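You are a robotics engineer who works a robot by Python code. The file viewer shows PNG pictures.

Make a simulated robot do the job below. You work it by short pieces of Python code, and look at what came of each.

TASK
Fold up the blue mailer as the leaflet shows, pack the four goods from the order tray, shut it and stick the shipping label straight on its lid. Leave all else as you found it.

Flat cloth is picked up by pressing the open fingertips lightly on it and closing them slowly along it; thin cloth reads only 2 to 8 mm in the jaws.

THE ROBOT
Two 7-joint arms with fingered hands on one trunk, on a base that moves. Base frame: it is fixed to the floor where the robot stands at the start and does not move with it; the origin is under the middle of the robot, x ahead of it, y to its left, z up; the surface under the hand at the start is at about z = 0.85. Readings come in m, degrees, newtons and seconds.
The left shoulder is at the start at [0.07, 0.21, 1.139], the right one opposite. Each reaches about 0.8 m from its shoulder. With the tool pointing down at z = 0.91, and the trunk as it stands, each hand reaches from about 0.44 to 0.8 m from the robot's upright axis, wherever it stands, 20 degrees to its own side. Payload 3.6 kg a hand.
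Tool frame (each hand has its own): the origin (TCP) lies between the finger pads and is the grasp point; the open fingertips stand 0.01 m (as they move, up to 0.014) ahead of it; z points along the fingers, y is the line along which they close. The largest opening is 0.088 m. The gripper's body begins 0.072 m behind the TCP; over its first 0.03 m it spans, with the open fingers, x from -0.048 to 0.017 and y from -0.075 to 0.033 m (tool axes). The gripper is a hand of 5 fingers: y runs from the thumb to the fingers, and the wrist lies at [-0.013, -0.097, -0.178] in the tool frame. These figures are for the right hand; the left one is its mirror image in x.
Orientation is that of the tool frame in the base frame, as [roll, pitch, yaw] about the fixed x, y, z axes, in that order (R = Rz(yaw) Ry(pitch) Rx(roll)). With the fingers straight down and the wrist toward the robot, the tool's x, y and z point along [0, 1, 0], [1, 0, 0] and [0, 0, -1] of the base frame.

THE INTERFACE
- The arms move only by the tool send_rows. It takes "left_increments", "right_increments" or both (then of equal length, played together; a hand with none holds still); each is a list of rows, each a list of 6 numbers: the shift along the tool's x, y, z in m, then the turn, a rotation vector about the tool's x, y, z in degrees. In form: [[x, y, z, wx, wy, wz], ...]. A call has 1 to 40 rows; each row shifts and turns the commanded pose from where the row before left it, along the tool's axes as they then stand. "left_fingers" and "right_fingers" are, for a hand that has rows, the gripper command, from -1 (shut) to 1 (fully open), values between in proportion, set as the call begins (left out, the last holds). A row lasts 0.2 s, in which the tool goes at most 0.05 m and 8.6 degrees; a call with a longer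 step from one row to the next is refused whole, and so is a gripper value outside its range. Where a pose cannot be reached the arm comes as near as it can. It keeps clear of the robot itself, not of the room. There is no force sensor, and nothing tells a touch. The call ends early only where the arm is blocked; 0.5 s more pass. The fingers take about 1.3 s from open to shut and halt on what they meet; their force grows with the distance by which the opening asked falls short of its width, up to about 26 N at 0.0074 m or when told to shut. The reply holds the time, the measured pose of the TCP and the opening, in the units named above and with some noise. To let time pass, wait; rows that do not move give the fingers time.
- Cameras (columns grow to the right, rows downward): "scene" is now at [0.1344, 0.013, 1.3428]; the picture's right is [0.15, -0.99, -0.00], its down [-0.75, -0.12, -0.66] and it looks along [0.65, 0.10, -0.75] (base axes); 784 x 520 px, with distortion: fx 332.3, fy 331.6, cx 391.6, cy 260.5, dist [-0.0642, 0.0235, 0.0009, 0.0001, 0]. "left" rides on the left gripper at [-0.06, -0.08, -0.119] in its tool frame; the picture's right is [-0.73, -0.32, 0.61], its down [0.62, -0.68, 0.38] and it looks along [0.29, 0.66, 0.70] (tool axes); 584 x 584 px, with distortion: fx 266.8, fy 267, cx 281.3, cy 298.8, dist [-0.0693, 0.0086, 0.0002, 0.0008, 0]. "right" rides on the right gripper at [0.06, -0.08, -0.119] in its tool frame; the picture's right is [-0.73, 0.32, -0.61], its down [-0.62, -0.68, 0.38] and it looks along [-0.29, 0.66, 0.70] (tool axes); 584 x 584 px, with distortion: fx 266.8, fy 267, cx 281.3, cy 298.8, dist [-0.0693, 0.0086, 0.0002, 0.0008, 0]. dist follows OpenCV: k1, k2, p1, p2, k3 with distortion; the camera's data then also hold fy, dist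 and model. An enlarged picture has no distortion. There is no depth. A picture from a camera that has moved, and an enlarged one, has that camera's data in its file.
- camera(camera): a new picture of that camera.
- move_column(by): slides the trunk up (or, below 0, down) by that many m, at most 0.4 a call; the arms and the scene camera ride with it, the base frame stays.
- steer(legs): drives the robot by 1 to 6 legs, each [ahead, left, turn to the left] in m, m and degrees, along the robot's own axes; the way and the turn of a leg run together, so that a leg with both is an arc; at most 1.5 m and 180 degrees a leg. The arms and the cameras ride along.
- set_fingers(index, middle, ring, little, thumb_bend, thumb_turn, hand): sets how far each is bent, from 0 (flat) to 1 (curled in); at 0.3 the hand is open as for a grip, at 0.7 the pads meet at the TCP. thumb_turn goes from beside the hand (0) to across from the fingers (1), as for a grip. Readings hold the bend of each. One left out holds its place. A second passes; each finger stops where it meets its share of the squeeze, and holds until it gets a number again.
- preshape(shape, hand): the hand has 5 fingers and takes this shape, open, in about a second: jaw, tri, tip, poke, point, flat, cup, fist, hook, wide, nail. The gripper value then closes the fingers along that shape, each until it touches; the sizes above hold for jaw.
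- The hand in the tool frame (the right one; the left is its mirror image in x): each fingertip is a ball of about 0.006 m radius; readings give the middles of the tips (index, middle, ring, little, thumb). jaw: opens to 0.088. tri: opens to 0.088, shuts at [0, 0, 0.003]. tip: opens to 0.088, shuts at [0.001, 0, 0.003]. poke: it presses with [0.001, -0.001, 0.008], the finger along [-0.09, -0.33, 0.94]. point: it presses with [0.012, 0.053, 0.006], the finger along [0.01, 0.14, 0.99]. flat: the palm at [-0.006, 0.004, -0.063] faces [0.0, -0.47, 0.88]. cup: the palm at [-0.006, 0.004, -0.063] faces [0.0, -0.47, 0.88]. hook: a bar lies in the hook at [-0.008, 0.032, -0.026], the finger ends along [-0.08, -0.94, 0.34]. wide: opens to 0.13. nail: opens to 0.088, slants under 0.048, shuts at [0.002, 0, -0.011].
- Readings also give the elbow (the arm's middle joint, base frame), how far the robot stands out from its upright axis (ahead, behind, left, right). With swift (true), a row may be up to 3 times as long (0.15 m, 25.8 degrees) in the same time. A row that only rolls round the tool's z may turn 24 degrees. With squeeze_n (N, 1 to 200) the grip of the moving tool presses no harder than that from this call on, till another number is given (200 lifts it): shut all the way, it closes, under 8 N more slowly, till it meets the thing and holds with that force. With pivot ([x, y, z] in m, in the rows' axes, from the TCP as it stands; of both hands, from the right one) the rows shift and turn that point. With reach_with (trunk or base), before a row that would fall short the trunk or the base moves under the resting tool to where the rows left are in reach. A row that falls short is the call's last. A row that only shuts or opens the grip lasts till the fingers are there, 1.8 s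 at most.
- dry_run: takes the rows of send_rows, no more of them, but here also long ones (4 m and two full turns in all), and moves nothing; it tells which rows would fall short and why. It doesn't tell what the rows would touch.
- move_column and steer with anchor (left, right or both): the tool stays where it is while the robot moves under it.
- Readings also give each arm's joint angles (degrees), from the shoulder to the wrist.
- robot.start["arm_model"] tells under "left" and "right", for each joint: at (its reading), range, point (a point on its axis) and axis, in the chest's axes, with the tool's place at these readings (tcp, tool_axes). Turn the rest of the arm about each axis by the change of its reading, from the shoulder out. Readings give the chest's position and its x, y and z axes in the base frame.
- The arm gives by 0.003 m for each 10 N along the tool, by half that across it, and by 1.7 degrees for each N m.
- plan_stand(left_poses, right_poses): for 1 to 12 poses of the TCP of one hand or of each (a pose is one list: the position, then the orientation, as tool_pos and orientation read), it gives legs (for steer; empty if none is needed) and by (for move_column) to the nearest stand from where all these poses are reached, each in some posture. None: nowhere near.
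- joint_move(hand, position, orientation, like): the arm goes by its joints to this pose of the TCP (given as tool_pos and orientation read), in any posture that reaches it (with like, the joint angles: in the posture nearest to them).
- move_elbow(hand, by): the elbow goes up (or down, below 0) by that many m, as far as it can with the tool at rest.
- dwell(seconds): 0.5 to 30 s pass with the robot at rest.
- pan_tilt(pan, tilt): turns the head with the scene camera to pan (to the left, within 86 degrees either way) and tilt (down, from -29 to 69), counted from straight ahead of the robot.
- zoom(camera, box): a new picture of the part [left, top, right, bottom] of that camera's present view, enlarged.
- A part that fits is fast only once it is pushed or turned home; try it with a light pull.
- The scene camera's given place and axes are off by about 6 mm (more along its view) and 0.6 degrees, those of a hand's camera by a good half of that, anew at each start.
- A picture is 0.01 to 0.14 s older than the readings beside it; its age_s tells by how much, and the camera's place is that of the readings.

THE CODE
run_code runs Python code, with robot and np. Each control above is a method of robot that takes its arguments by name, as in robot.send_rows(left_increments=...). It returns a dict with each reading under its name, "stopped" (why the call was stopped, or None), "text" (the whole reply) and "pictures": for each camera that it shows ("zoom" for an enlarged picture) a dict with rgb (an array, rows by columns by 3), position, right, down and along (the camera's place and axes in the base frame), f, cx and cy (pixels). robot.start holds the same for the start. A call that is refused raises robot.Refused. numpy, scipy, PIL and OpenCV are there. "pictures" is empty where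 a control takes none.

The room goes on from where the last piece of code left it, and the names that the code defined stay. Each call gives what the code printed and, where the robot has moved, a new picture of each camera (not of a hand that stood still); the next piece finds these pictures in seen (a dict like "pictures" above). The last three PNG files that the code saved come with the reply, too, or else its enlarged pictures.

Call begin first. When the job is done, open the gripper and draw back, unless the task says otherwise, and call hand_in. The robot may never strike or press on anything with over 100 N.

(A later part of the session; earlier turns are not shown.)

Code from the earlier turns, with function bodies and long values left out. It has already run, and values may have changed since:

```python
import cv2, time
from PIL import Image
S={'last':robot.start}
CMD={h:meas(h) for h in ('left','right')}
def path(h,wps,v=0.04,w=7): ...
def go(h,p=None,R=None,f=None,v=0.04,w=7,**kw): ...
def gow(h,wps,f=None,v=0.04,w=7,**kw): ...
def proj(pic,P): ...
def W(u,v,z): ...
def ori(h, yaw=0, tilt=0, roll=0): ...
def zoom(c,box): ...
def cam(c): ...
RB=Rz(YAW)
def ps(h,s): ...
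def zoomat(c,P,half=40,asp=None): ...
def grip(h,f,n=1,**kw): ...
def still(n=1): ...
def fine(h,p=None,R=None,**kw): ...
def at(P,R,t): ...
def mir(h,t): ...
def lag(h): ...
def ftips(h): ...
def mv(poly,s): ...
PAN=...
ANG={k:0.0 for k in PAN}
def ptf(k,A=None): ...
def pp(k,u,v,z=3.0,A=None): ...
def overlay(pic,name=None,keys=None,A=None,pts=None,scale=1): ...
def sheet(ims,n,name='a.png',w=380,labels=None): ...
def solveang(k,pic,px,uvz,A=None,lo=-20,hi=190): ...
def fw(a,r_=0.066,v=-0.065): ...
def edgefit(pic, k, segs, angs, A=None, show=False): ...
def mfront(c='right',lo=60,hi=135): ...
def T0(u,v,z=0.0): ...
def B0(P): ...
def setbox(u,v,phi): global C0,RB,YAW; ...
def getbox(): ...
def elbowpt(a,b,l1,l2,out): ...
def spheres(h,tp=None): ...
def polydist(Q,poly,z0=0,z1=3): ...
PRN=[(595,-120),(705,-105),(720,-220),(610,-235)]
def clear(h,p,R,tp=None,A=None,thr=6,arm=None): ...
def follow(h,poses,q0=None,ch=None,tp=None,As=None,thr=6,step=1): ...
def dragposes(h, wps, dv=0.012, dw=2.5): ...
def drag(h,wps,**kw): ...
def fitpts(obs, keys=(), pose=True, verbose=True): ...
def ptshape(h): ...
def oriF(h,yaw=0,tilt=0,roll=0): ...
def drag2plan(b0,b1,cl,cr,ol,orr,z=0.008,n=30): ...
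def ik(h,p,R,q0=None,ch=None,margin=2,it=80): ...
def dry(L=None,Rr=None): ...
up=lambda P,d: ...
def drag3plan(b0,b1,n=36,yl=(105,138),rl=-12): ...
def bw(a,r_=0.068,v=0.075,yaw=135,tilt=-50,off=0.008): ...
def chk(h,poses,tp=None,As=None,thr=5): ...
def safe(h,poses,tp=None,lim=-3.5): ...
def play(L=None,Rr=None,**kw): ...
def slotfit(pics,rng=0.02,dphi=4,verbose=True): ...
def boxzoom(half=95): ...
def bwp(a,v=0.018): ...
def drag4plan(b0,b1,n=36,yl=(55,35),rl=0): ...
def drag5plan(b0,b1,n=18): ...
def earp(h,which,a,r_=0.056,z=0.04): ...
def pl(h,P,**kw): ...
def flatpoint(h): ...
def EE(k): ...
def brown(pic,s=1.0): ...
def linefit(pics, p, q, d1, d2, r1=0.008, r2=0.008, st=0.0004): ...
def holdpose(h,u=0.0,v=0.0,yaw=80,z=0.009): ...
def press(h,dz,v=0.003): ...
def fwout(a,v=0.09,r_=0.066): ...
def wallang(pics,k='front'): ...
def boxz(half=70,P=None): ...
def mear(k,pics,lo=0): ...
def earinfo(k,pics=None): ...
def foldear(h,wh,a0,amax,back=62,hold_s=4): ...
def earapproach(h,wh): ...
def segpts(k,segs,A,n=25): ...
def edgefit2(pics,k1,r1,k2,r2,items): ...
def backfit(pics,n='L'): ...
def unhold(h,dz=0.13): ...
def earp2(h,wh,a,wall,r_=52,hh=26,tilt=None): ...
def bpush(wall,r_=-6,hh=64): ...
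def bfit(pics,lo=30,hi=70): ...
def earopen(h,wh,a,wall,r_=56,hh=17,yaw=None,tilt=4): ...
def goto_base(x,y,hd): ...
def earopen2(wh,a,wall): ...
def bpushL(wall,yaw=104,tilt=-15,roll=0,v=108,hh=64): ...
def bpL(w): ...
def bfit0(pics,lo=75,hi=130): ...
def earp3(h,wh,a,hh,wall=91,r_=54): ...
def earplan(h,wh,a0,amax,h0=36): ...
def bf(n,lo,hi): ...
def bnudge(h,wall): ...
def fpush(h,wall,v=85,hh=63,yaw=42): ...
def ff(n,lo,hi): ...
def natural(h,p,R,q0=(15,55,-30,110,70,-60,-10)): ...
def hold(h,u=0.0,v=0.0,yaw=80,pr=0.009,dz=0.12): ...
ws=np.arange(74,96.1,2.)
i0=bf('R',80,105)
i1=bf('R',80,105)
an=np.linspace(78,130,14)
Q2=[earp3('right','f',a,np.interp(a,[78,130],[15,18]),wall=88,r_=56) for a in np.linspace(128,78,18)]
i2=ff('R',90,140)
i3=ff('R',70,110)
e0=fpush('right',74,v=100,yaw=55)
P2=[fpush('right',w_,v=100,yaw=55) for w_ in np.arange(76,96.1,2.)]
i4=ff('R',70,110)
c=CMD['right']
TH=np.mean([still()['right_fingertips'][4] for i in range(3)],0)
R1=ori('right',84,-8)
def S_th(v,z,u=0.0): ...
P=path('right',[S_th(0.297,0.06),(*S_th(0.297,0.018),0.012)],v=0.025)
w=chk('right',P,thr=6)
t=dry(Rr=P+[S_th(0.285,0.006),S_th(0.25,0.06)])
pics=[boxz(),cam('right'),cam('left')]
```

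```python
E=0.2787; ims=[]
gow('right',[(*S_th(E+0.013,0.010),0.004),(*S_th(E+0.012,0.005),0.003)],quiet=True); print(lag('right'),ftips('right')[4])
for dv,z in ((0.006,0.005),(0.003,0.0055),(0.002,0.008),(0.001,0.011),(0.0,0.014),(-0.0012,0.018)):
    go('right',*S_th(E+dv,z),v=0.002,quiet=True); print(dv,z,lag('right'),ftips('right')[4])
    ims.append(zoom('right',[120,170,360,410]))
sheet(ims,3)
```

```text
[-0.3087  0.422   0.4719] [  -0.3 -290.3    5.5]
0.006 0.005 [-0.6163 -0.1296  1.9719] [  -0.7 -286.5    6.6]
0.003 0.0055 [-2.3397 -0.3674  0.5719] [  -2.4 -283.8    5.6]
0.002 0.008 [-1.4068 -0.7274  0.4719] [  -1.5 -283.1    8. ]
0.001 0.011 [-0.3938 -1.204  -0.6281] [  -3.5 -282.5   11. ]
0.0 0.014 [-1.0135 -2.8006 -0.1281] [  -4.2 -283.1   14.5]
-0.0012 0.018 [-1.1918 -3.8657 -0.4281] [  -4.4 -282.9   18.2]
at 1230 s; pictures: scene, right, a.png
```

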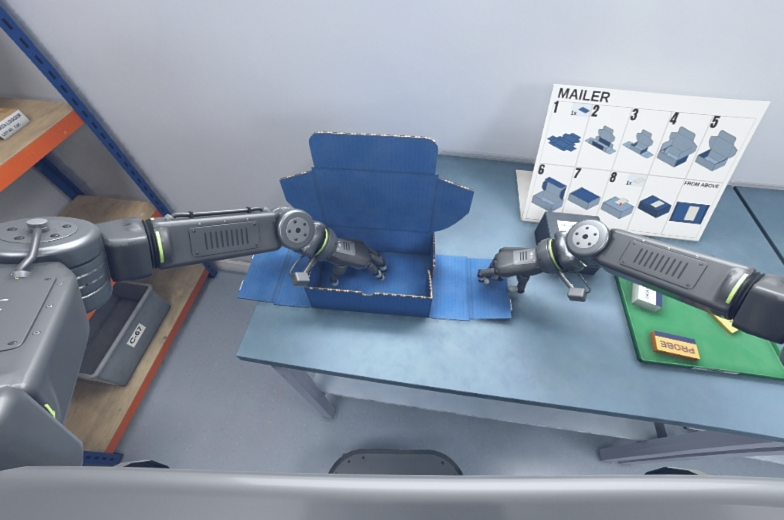

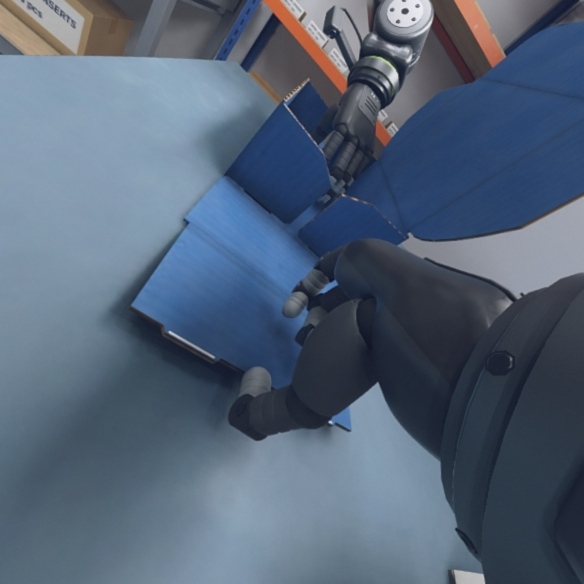

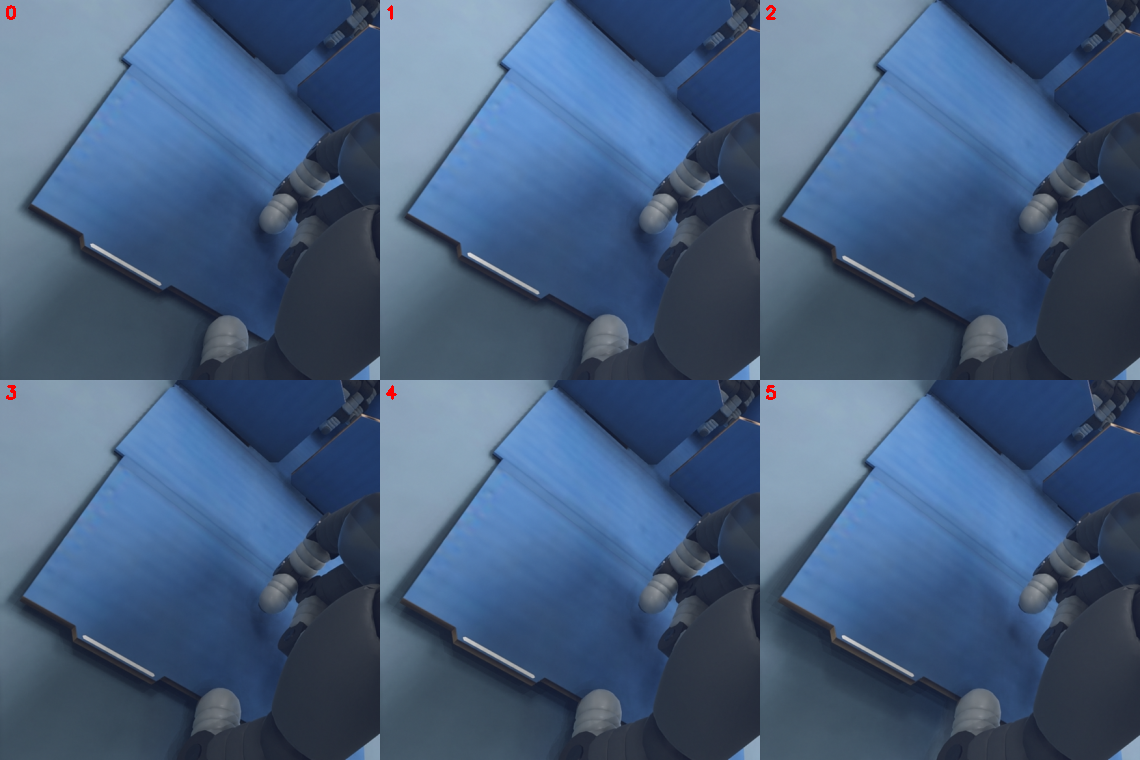

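```python
P=[]
for a in np.arange(10,51,1.5):
    t=np.radians(a); r_=0.0735; P.append(S_th(0.2012+r_*np.cos(t)+0.005,0.0018+r_*np.sin(t)+0.005))
pl('right',P); print(ftips('right')[4]); i0=cam('right')
go('right',CMD['right'][0]+RB@[0,-0.03,-0.008],v=0.003,quiet=True); go('right',CMD['right'][0]+RB@[0,-0.03,0.05],v=0.015,quiet=True)
def IE(n):
    s=1 if n=='L' else -1
    return [((-74,206*s),(-71,279.5*s)),((-71,279.5*s),(-54,279.5*s)),((-27,279.5*s),(27,279.5*s)),((54,279.5*s),(71,279.5*s))]
def OE(n):
    s=1 if n=='L' else -1
    return [((-78,122*s),(-78,198*s))]
def sidefit(pics,n,ar,br):
    bs=[brown(p,1.5) for p in pics]; best=(-1,); A=dict(ANG)
    for a in ar:
        for b in br:
            A['out'+n]=a; A['br'+n]=A['in'+n]=b/2; Q=np.vstack([segpts('in'+n,IE(n),A,15),segpts('out'+n,OE(n),A,30)]); sc_=0
            for p,b_ in zip(pics,bs):
                uv=proj(p,Q).astype(np.float32); sc_+=cv2.remap(b_,uv[:,0:1],uv[:,1:2],cv2.INTER_LINEAR).mean()
            if sc_>best[0]: best=(round(float(sc_),1),float(a),float(b))
    ANG['out'+n]=best[1]; ANG['br'+n]=ANG['in'+n]=best[2]/2; print('outer',best[1],'top fold',best[2],'score',best[0])
z=boxz(70,W(0,-0.16,0.04)); pr=cam('right'); sidefit([z,pr],'R',np.arange(0,20,1.5),np.arange(0,60,1.5)); sheet([i0,overlay(pr),overlay(z)],3,w=480)
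```

```text
right pos [ 0.5038 -0.0074  0.9077] err mm [-1.3 -3.1  1.6] rot err [-0.5 -0.3 -0.1] open 0.0399 t 1238.0
[  -5.  -257.2   65.8]
outer 0.0 top fold 10.5 score 2.6
at 1243 s; pictures: scene, right, a.png
```

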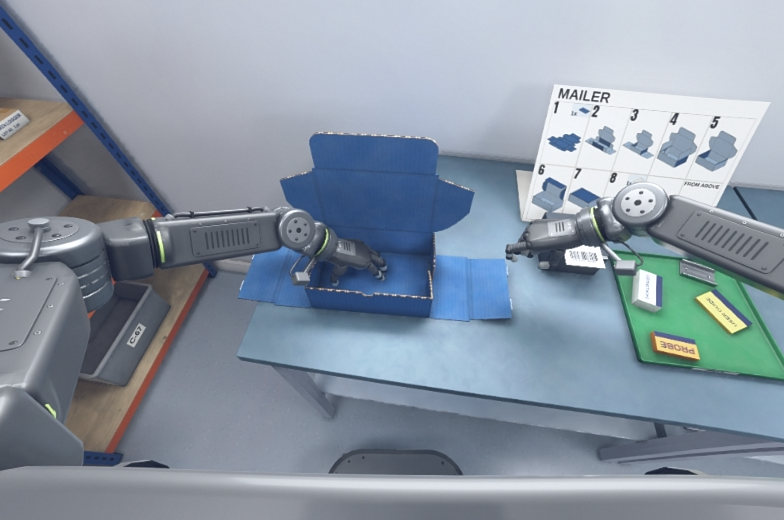

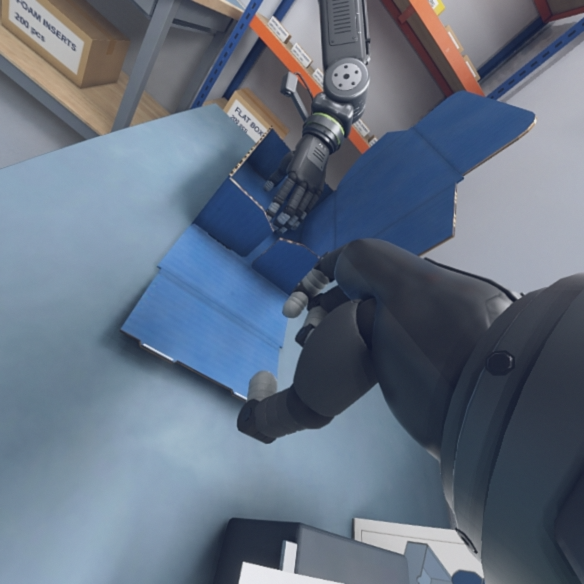

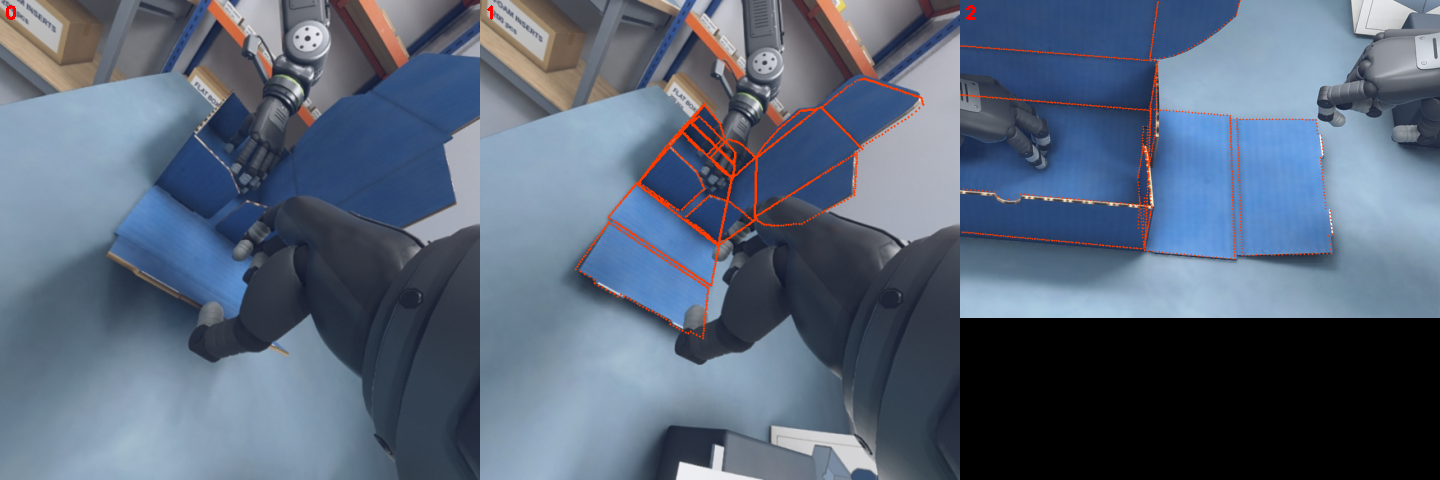

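```python
ps('right','flat'); still(); TFL={'right':np.array(still()['right_fingertips'])}; print(TFL['right'])
def sidepush(h,al,r_,tilt=-18,yaw=84,off=0.009,u=-0.004):
    s=1 if h=='left' else -1; t=np.radians(al); R=ori(h,yaw,tilt)
    return (at(W(u,s*(0.119+r_*np.cos(t)+off*np.sin(t)),0.003+r_*np.sin(t)-off*np.cos(t)),R,TFL[h][1]),R)
def flatat(h,v,z,tilt=-18,yaw=84,u=-0.004):
    s=1 if h=='left' else -1; R=ori(h,yaw,tilt); return (at(W(u,s*v,z),R,TFL[h][1]),R)
for tilt in (-10,-14,-18):
    print(tilt); follow('right',[flatat('right',0.30,0.0085,tilt),flatat('right',0.215,0.0085,tilt),sidepush('right',45,0.07,tilt),sidepush('right',90,0.066,tilt)],tp=TFL['right'],As=[ANG,dict(ANG,outR=5,brR=18,inR=18),dict(ANG,outR=45),dict(ANG,outR=90)],thr=8)
```

```text
[[ 0.0095  0.0807 -0.0214]
 [-0.0087  0.089  -0.016 ]
 [-0.0266  0.0828 -0.0204]
 [-0.0459  0.0634 -0.0299]
 [ 0.0342  0.0477 -0.0383]]
-10
0 err 0.0 [  35   62  -65   72  129  -56 -101] {'index-TABLE': 6.4, 'ring-TABLE': 5.8, 'middle-TABLE': 2.5}
1 err 0.0 [ 33  56 -62  82 117 -48 -86] {'middle-brR': 4.3, 'index-inR': -0.4, 'ring-inR': 4.7, 'middle-inR': 1.4, 'index-TABLE': 6.4, 'ring-TABLE': 5.8, 'middle-TABLE': 2.5}
2 err 0.0 [ 36  57 -61  91 109 -47 -72] {'index-outR': 2.4, 'ring-outR': 3.9, 'middle-outR': 0.1, 'index-brR': 2.5, 'ring-brR': 3.9, 'middle-brR': 1.3, 'index-inR': 3.1, 'ring-inR': 5.3, 'middle-inR': 2.2}
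3 err 0.0 [ 39  54 -63  97 101 -46 -60] {'middle-beR': 6.6, 'index-outR': 7.4, 'middle-outR': 0.2}
-14
0 err 0.0 [  31   59  -59   68  132  -59 -106] {'index-TABLE': 5.7, 'ring-TABLE': 5.3, 'middle-TABLE': 2.5}
1 err 0.0 [ 28  54 -55  78 119 -52 -91] {'middle-brR': 4.3, 'index-inR': 2.6, 'ring-inR': 5.2, 'middle-inR': 1.4, 'index-TABLE': 5.7, 'ring-TABLE': 5.3, 'middle-TABLE': 2.5}
2 err 0.0 [ 30  54 -54  89 111 -49 -78] {'index-outR': 3.0, 'ring-outR': 4.4, 'middle-outR': 0.1, 'index-brR': 3.2, 'ring-brR': 4.4, 'middle-brR': 1.7, 'index-inR': 4.2, 'ring-inR': 6.2, 'middle-inR': 3.0}
3 err 0.0 [ 33  52 -56  94 103 -47 -66] {'middle-beR': 6.6, 'index-outR': 7.6, 'middle-outR': 0.2}
-18
0 err 0.0 [  28   56  -54   63  133  -63 -110] {'index-TABLE': 5.1, 'ring-TABLE': 4.8, 'middle-TABLE': 2.5, 'little-TABLE': 7.8}
1 err 0.0 [ 24  51 -48  75 121 -55 -96] {'middle-brR': 4.3, 'index-inR': 4.5, 'ring-inR': 5.7, 'middle-inR': 1.4, 'index-TABLE': 5.1, 'ring-TABLE': 4.8, 'middle-TABLE': 2.5, 'little-TABLE': 7.8}
2 err 0.0 [ 25  52 -47  86 113 -52 -83] {'index-outR': 3.6, 'ring-outR': 4.9, 'middle-outR': 0.1, 'index-brR': 3.8, 'ring-brR': 4.9, 'middle-brR': 2.2, 'index-inR': 5.3, 'ring-inR': 7.2, 'middle-inR': 3.9}
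3 err 0.0 [ 27  49 -49  92 106 -49 -72] {'middle-beR': 6.6, 'index-outR': 7.8, 'middle-outR': 0.2}
at 1247 s; pictures: scene, right
```

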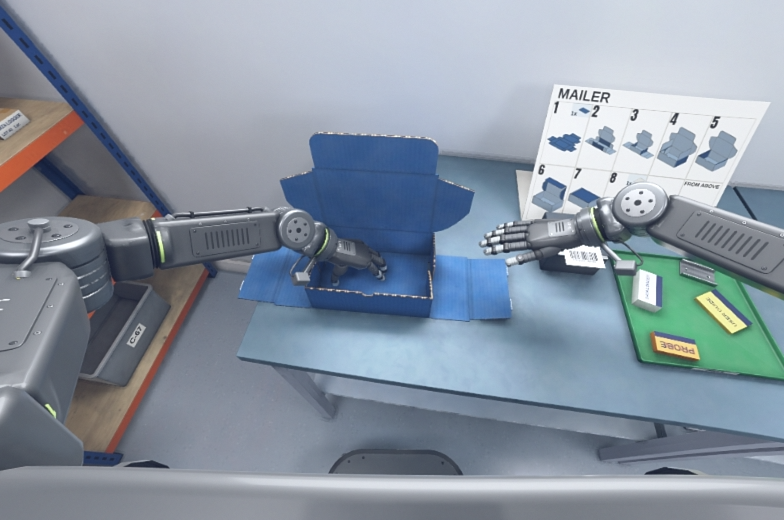

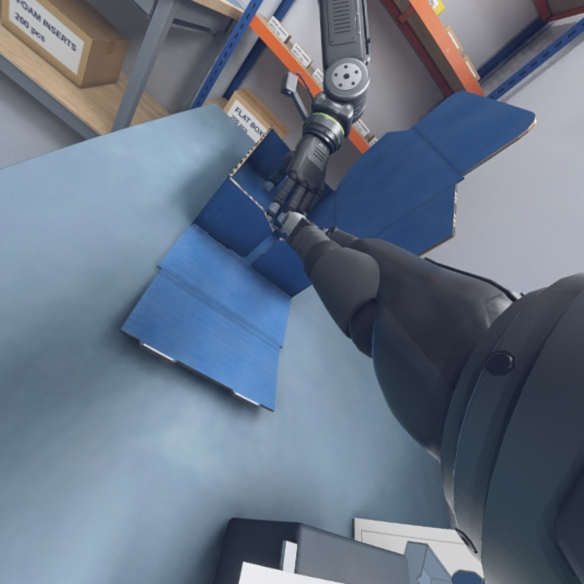

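```python
print(getbox()); print(ANG)
print(TFL)
print(CMD)
```

```text
(np.float64(-0.0778), np.float64(0.0253), np.float64(5.25))
{'base': 0.0, 'front': 91.5, 'back': 89.5, 'lid': -3, 'tuck': 0.0, 'feL': 92.0, 'beL': 92.0, 'outL': 0.0, 'brL': 0.0, 'inL': 0.0, 'lfL': 0.0, 'feR': 96.5, 'beR': 89.0, 'outR': 0.0, 'brR': 5.25, 'inR': 5.25, 'lfR': 0.0}
{'right': array([[ 0.0095,  0.0807, -0.0214],
       [-0.0087,  0.089 , -0.016 ],
       [-0.0266,  0.0828, -0.0204],
       [-0.0459,  0.0634, -0.0299],
       [ 0.0342,  0.0477, -0.0383]])}
{'left': (array([0.4451, 0.2491, 0.852 ]), array([[ 0.9022,  0.4312,  0.0075],
       [ 0.4313, -0.9021, -0.0157],
       [ 0.    ,  0.0175, -0.9998]])), 'right': (array([ 0.5161, -0.0633,  0.9481]), array([[-0.9968, -0.0786, -0.011 ],
       [-0.0793,  0.9871,  0.1387],
       [ 0.    ,  0.1392, -0.9903]]))}
at 1247 s; pictures: none, as the robot has not moved
```

```python
a=cam('scene'); b=cam('right'); c=cam('left')
overlay(a,'a.png',scale=1.6); overlay(b,'b.png',scale=1.5); overlay(c,'c.png',scale=1.5)
print(PAN)
```

```text
{'base': (None, None, [(-76.5, -119), (76.5, -119), (76.5, 119), (-76.5, 119)]), 'front': ('base', ((-76.5, 0), (0, 1)), [(-76.5, -118), (-153.5, -118), (-153.5, -11), (-146, -8), (-143, 0), (-146, 8), (-153.5, 11), (-153.5, 118), (-76.5, 118)]), 'back': ('base', ((76.5, 0), (0, -1)), [(76.5, -118), (154, -118), (154, 118), (76.5, 118)]), 'lid': ('back', ((154, 0), (0, -1)), [(154, -110.5), (303, -110.5), (303, 110.5), (154, 110.5)]), 'tuck': ('lid', ((303, 0), (0, -1)), [(303, -105), (355, -105), (368, -99), (373.5, -85), (373.5, 85), (368, 99), (355, 105), (303, 105)]), 'feL': ('front', ((0, 118), (1, 0)), [(-79.5, 118), (-79.5, 186), (-83, 189.5), (-136.5, 189.5), (-149, 165), (-151.5, 118)]), 'beL': ('back',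 ((0, 118), (1, 0)), [(79.5, 118), (79.5, 186), (83, 189.5), (136.5, 189.5), (149, 165), (151.5, 118)]), 'outL': ('base', ((0, 119), (1, 0)), [(-78, 119), (-78, 198), (78, 198), (78, 119)]), 'brL': ('outL', ((0, 198), (1, 0)), [(-74, 198), (-74, 204.5), (74, 204.5), (74, 198)]), 'inL': ('brL', ((0, 204.5), (1, 0)), [(-74, 204.5), (-71, 279.5), (-54, 279.5), (-52, 282.5), (-29, 282.5), (-27, 279.5), (27, 279.5), (29, 282.5), (52, 282.5), (54, 279.5), (71, 279.5), (74, 204.5)]), 'lfL': ('lid', ((0, 110.5), (1, 0)), [(156, 110.5), (159, 124), (168, 139), (188, 158), (218, 177.5), (273, 177.5), (297, 110.5)]), 'feR': ('front', ((0, -118), (-1, 0)), [(-79.5, -118), (-79.5, -186), (-83, -189.5), (-136.5, -189.5), (-149, -165), (-151.5, -118)]), 'beR': ('back', ((0, -118), (-1, 0)), [(79.5, -118), (79.5, -186), (83, -189.5), (136.5, -189.5), (149, -165), (151.5, -118)]), 'outR': ('base', ((0, -119), (-1, 0)), [(-78, -119), (-78, -198), (78, -198), (78, -119)]), 'brR': ('outR', ((0, -198), (-1, 0)), [(-74, -198), (-74, -204.5), (74, -204.5), (74, -198)]), 'inR': ('brR', ((0, -204.5), (-1, 0)), [(-74, -204.5), (-71, -279.5), (-54, -279.5), (-52, -282.5), (-29, -282.5), (-27, -279.5), (27, -279.5), (29, -282.5), (52, -282.5), (54, -279.5), (71, -279.5), (74, -204.5)]), 'lfR': ('lid', ((0, -110.5), (-1, 0)), [(156, -110.5), (159, -124), (168, -139), (188, -158), (218, -177.5), (273, -177.5), (297, -110.5)])}
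at 1250 s; pictures: a.png, b.png, c.png
```

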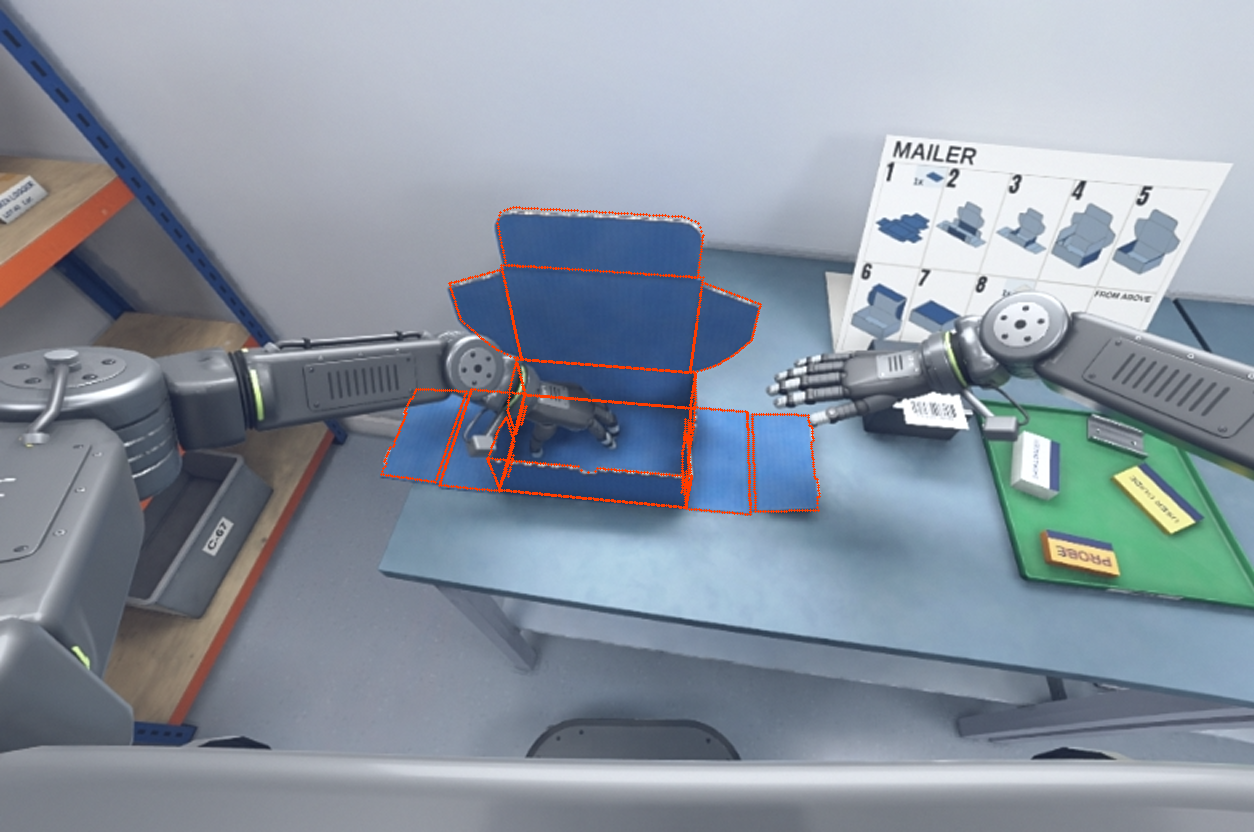

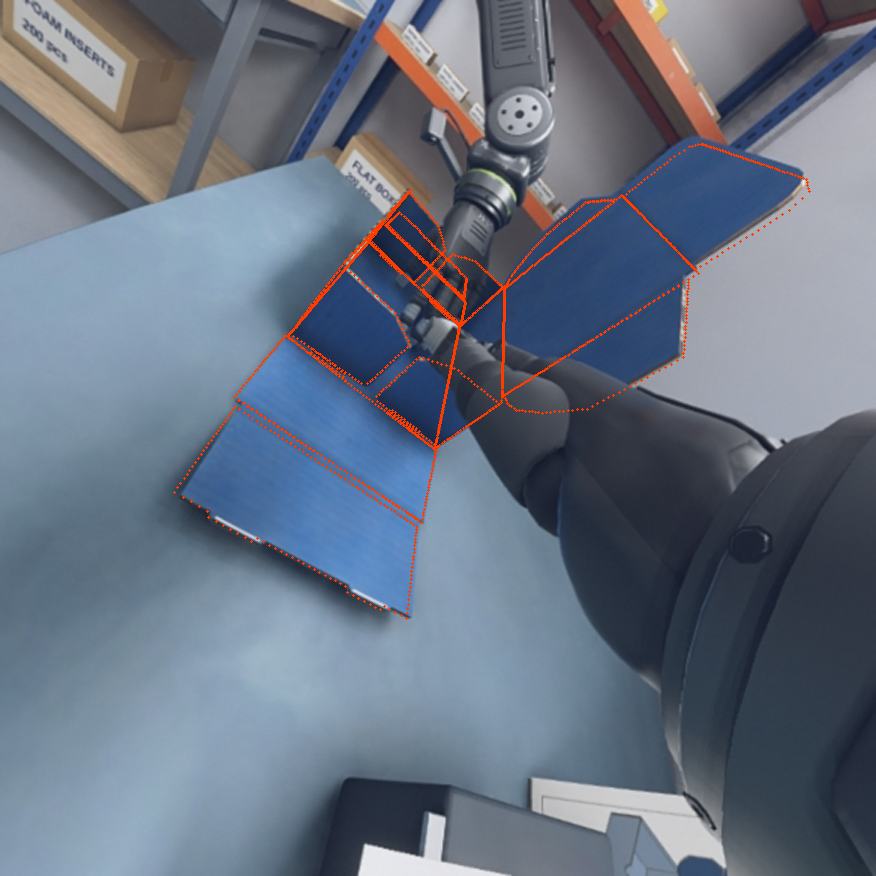

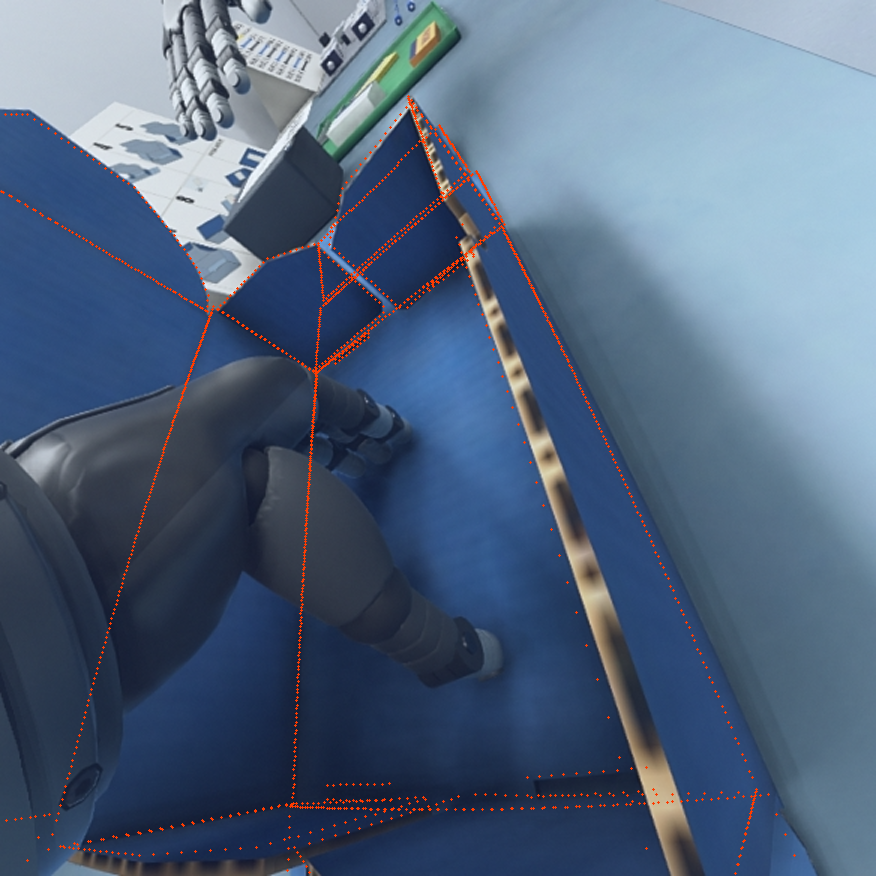

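```python
for tilt in (-10,-14,-18):
    p,R=flatat('right',0.30,0.0085,tilt)
    n,P,r=spheres('right'); Pw=p+P@R.T
    print('tilt',tilt)
    for part in ['index','middle','ring','little','thumb','palm','wrist','cam']:
        m=n==part; i=np.argmin(Pw[m][:,2]-r[m]); print('  ',part,np.round(Pw[m][i],3),'low',round((Pw[m][i,2]-r[m][i]-0.85)*1000,1))
    print(chk('right',[(p,R)],thr=25))
    q,e=ik('right',p,R,list(S['last']['right_joint angles'])); print(np.round(q),e)
print(S['last']['right_joint angles'])
print(PRN)
```

```text
tilt -10
   index [ 0.494 -0.088  0.862] low 6.4
   middle [ 0.511 -0.078  0.858] low 2.5
   ring [ 0.529 -0.083  0.862] low 5.8
   little [ 0.55  -0.102  0.868] low 11.7
   thumb [ 0.472 -0.126  0.873] low 16.8
   palm [ 0.503 -0.158  0.901] low 39.3
   wrist [ 0.528 -0.234  0.935] low 52.5
   cam [ 0.456 -0.272  0.934] low 63.8
{'index-inR': (20.3, 0), 'ring-inR': (24.1, 0), 'middle-inR': (16.1, 0), 'thumb-TABLE': (16.8, 0), 'little-TABLE': (11.7, 0), 'ring-TABLE': (5.8, 0), 'middle-TABLE': (2.5, 0), 'index-TABLE': (6.4, 0)}
[  35.   62.  -65.   72.  129.  -56. -101.] 1.0874188518800575e-06
tilt -14
   index [ 0.494 -0.089  0.862] low 5.7
   middle [ 0.511 -0.078  0.858] low 2.5
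   ring [ 0.529 -0.084  0.861] low 5.3
   little [ 0.55  -0.103  0.866] low 9.8
   thumb [ 0.472 -0.127  0.87 ] low 13.6
   palm [ 0.503 -0.161  0.896] low 33.7
   wrist [ 0.528 -0.239  0.924] low 41.3
   cam [ 0.456 -0.277  0.92 ] low 50.5
{'index-inR': (20.6, 0), 'ring-inR': (24.3, 0), 'middle-inR': (16.1, 0), 'thumb-TABLE': (13.6, 0), 'little-TABLE': (9.8, 0), 'ring-TABLE': (5.3, 0), 'middle-TABLE': (2.5, 0), 'index-TABLE': (5.7, 0)}
[  31.   59.  -59.   68.  132.  -59. -106.] 1.3461639803827877e-06
tilt -18
   index [ 0.494 -0.089  0.861] low 5.1
   middle [ 0.511 -0.078  0.858] low 2.5
   ring [ 0.529 -0.084  0.861] low 4.8
   little [ 0.55  -0.103  0.864] low 7.8
   thumb [ 0.472 -0.127  0.867] low 10.4
   palm [ 0.503 -0.164  0.89 ] low 27.8
   wrist [ 0.529 -0.243  0.913] low 29.9
   cam [ 0.456 -0.28   0.907] low 36.8
{'index-inR': (20.9, 0), 'ring-inR': (24.6, 0), 'middle-inR': (16.1, 0), 'thumb-TABLE': (10.4, 0), 'little-TABLE': (7.8, 0), 'ring-TABLE': (4.8, 0), 'middle-TABLE': (2.5, 0), 'index-TABLE': (5.1, 0)}
[  28.   56.  -54.   63.  133.  -63. -110.] 2.0154306006720536e-06
[63.3, 65.6, -84.0, 96.0, 120.6, -47.9, -70.1]
[(595, -120), (705, -105), (720, -220), (610, -235)]
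at 1250 s; pictures: none, as the robot has not moved
```

```python
TI=-11
P=path('right',[(*flatat('right',0.305,0.08,TI),0.03),(*flatat('right',0.302,0.016,TI),0.02)])
print(chk('right',P)); dry(Rr=P)
pl('right',P); fine('right'); print(ftips('right'))
go('right',*flatat('right',0.300,0.0072,TI),v=0.004); still(); print(ftips('right'),lag('right'))
a=zoomat('scene',W(0,-0.27,0.0),50); b=cam('right'); overlay(b,'b.png',scale=1.5); Image.fromarray(a['rgb']).save('a.png')
```

```text
{}
every row is in reach
right fingertips at the last pose, as now bent (base frame): [[0.494, -0.09, 0.87], [0.511, -0.08, 0.867], [0.529, -0.086, 0.869], [0.55, -0.104, 0.876], [0.471, -0.128, 0.881]]
right pos [ 0.5096 -0.1647  0.8337] err mm [ 0.2 -0.1  0.4] rot err [-0.2 -0.2  0. ] open 0.0806 t 1254.1
right pos [ 0.5095 -0.1646  0.8337] err mm [0.1 0.  0.4] rot err [-0.2 -0.2  0. ] open 0.0806 t 1256.2
[[ -23.2 -309.1   19.8]
 [  -4.1 -301.9   16.1]
 [  13.  -310.6   19.3]
 [  30.  -333.3   25.1]
 [ -51.5 -341.9   30.1]]
right pos [ 0.5088 -0.1629  0.8252] err mm [-0.3 -0.3  0.7] rot err [-0.2 -0.2  0. ] open 0.0806 t 1257.4
[[ -23.7 -307.3   11. ]
 [  -4.6 -300.1    7.3]
 [  12.5 -308.8   10.5]
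 [  29.5 -331.5   16.3]
 [ -52.  -340.1   21.3]] [-0.4207 -0.1921  0.388 ]
at 1259 s; pictures: scene, right, b.png, a.png
```

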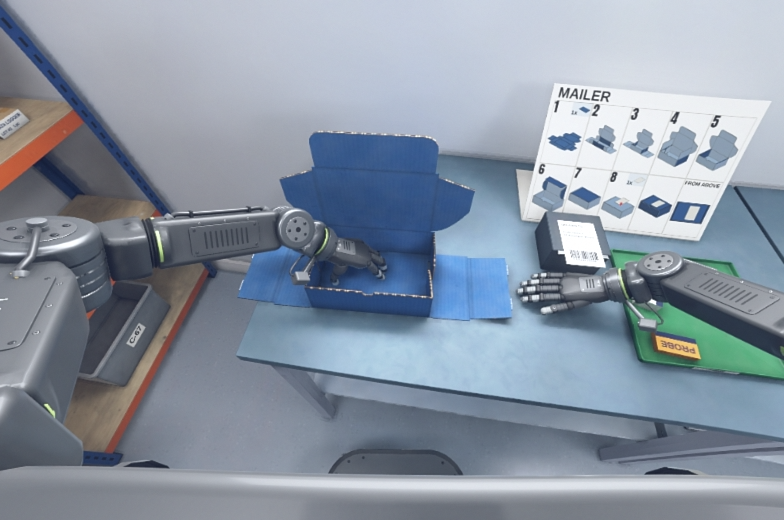

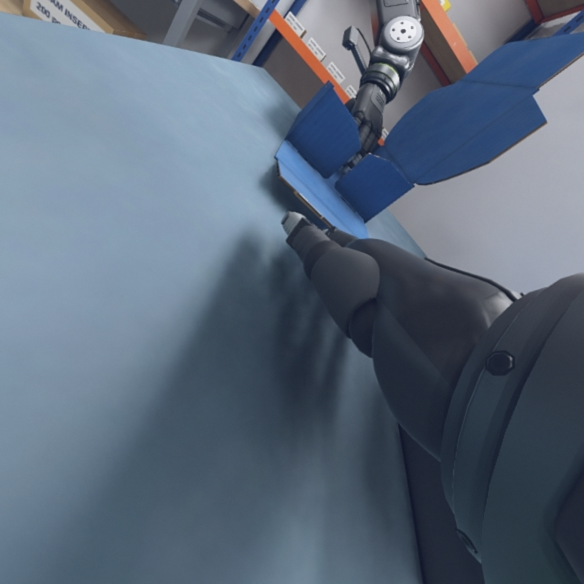

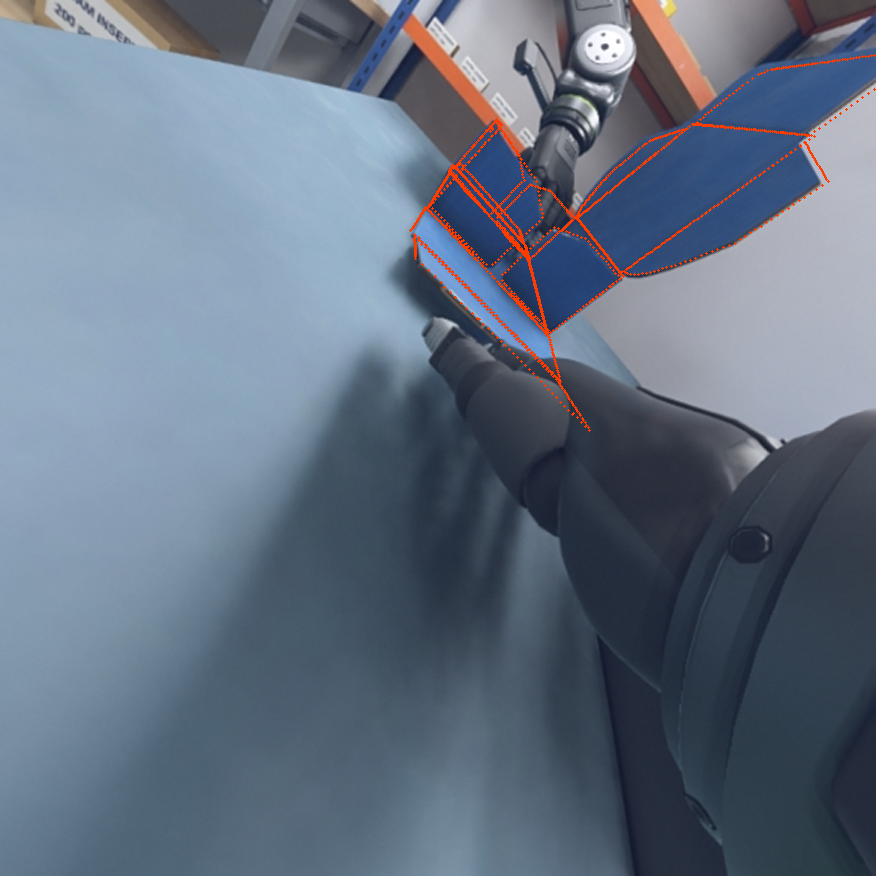

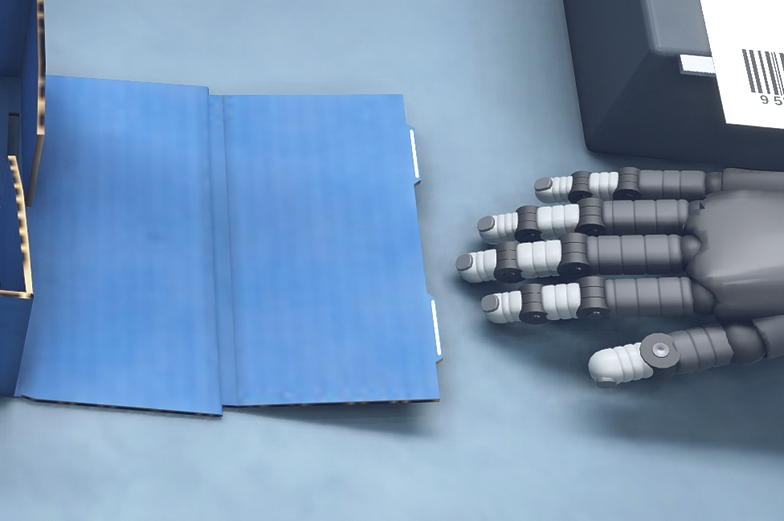

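```python
go('right',*flatat('right',0.265,0.0068,TI),v=0.004); still(); print(ftips('right'),lag('right'),S['last']['right_bend'])
a=zoomat('scene',W(0,-0.22,0.0),60); Image.fromarray(a['rgb']).save('a.png')
```

```text
right pos [ 0.5012 -0.1294  0.8231] err mm [-1.5 -1.2 -1. ] rot err [-0.2 -0.2  0. ] open 0.0806 t 1263.0
[[ -24.8 -273.2    9.1]
 [  -5.1 -266.     6.9]
 [  11.3 -274.7    8.6]
 [  28.3 -297.4   14.4]
 [ -53.1 -306.    19.4]] [-1.5985 -1.1001 -1.112 ] [0.0, 0.0, 0.0, 0.0, 0.7, 0.0]
at 1264 s; pictures: scene, right, a.png
```

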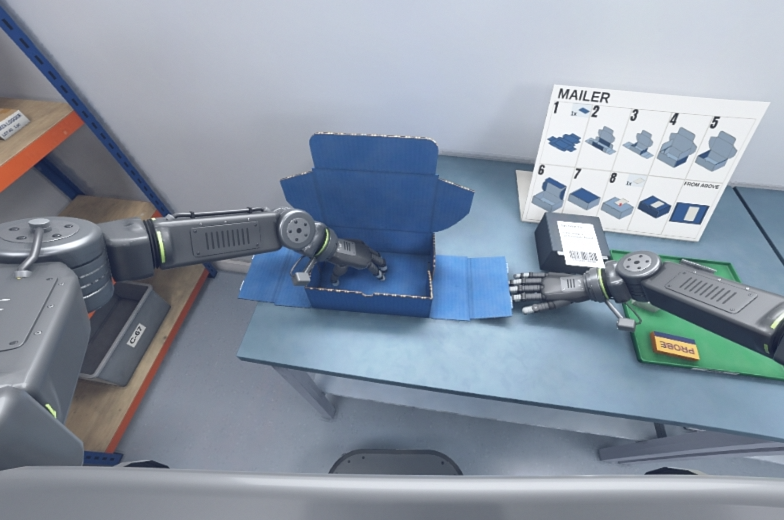

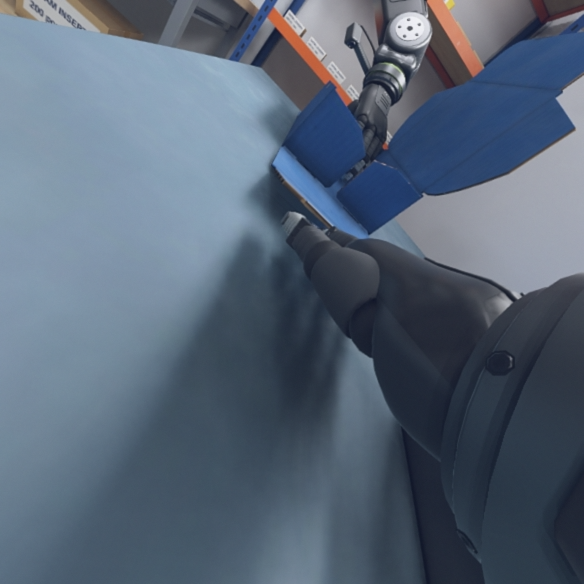

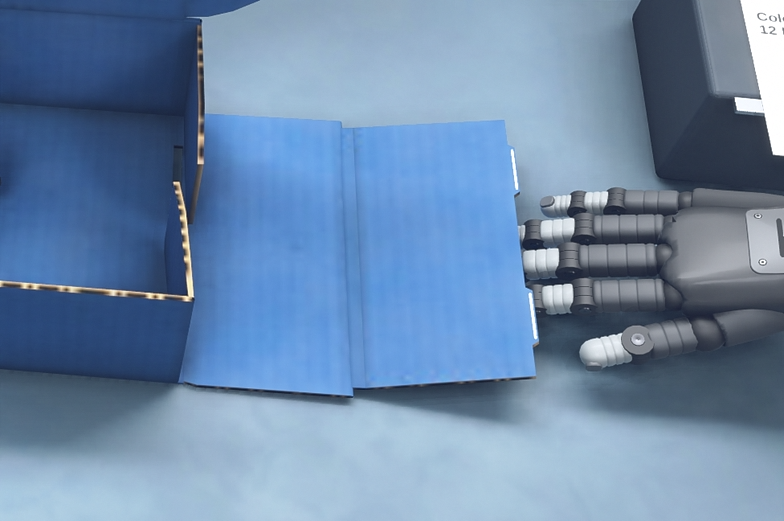

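```python
wps=[(*flatat('right',0.258,0.024,TI),0.004),(*flatat('right',0.225,0.020,TI),0.004),(*sidepush('right',14,0.086,TI),0.004),(*sidepush('right',25,0.078,TI),0.005),(*sidepush('right',35,0.072,TI),0.005),(*sidepush('right',45,0.069,TI),0.005)]
P=path('right',wps); dry(Rr=P[::2]); pl('right',P); still(); print(ftips('right'),lag('right'),S['last']['right_bend'])
a=zoomat('scene',W(0,-0.17,0.04),70); Image.fromarray(a['rgb']).save('a.png')
```

```text
every row is in reach
right fingertips at the last pose, as now bent (base frame): [[0.47, 0.033, 0.896], [0.488, 0.043, 0.894], [0.506, 0.037, 0.895], [0.527, 0.019, 0.902], [0.448, -0.005, 0.908]]
right pos [ 0.4844 -0.0406  0.862 ] err mm [-1.6 -1.7 -0.7] rot err [ 0.2 -0.1  0.2] open 0.0806 t 1273.0
[[ -25.5 -182.    49.9]
 [  -6.1 -175.3   45.3]
 [  10.9 -184.2   48. ]
 [  28.  -206.9   53.6]
 [ -53.5 -215.7   58.7]] [-1.8992 -1.2577 -0.8384] [0.0, 0.0, 0.0, 0.0, 0.7, 0.0]
at 1274 s; pictures: scene, right, a.png
```

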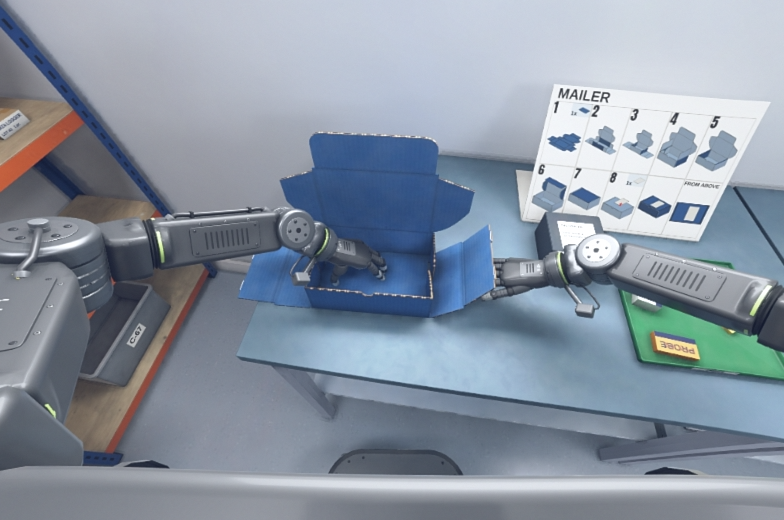

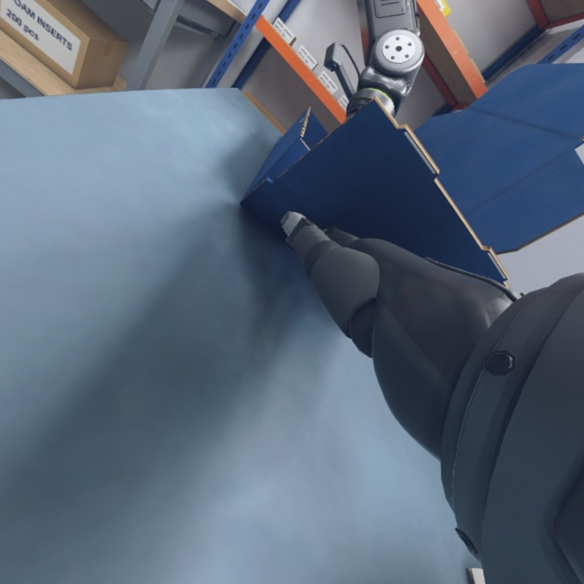

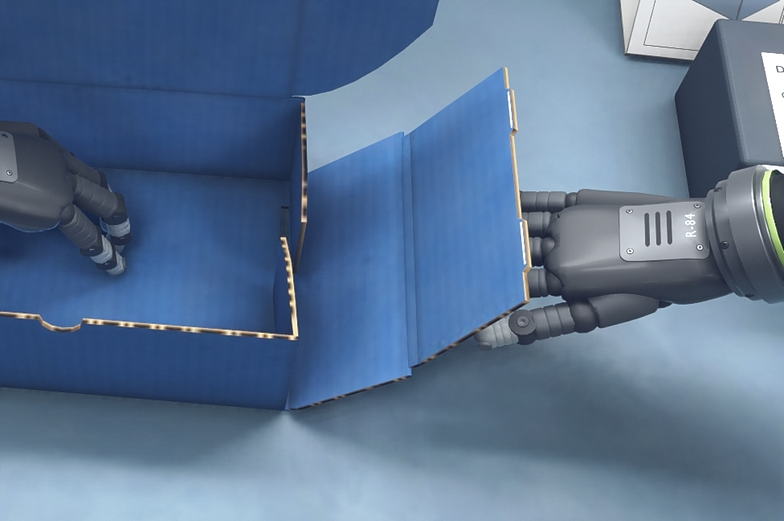

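```python
wps=[(*sidepush('right',a,0.066,TI),0.005) for a in (55,65,75,83,88)]
P=path('right',wps); dry(Rr=P[::2]); pl('right',P); still(); print(ftips('right'),lag('right'),S['last']['right_bend'])
a=zoomat('scene',W(0,-0.12,0.07),70); Image.fromarray(a['rgb']).save('a.png')
b=cam('right'); c=cam('left')
sidefit([a,c],'R',np.arange(80,95,1),np.arange(0,50,2))
overlay(c,'c.png',scale=1.5); overlay(a,'a.png')
```

```text
every row is in reach
right fingertips at the last pose, as now bent (base frame): [[0.461, 0.079, 0.922], [0.479, 0.09, 0.92], [0.497, 0.083, 0.922], [0.518, 0.065, 0.928], [0.44, 0.041, 0.934]]
right pos [0.4773 0.004  0.8851] err mm [-0.7 -0.2 -0.9] rot err [ 0.2 -0.1  0.2] open 0.0 t 1279.4
[[ -23.9 -137.6   72.1]
 [  -5.  -131.    71.1]
 [  12.1 -139.2   71.6]
 [  29.1 -161.9   77.1]
 [ -52.3 -170.6   82.1]] [-0.8115  0.0502 -0.6577] [0.0, 0.0, 0.0, 0.0, 0.7, 0.0]
outer 87.0 top fold 20.0 score 29.7
at 1281 s; pictures: scene, right, c.png, a.png
```

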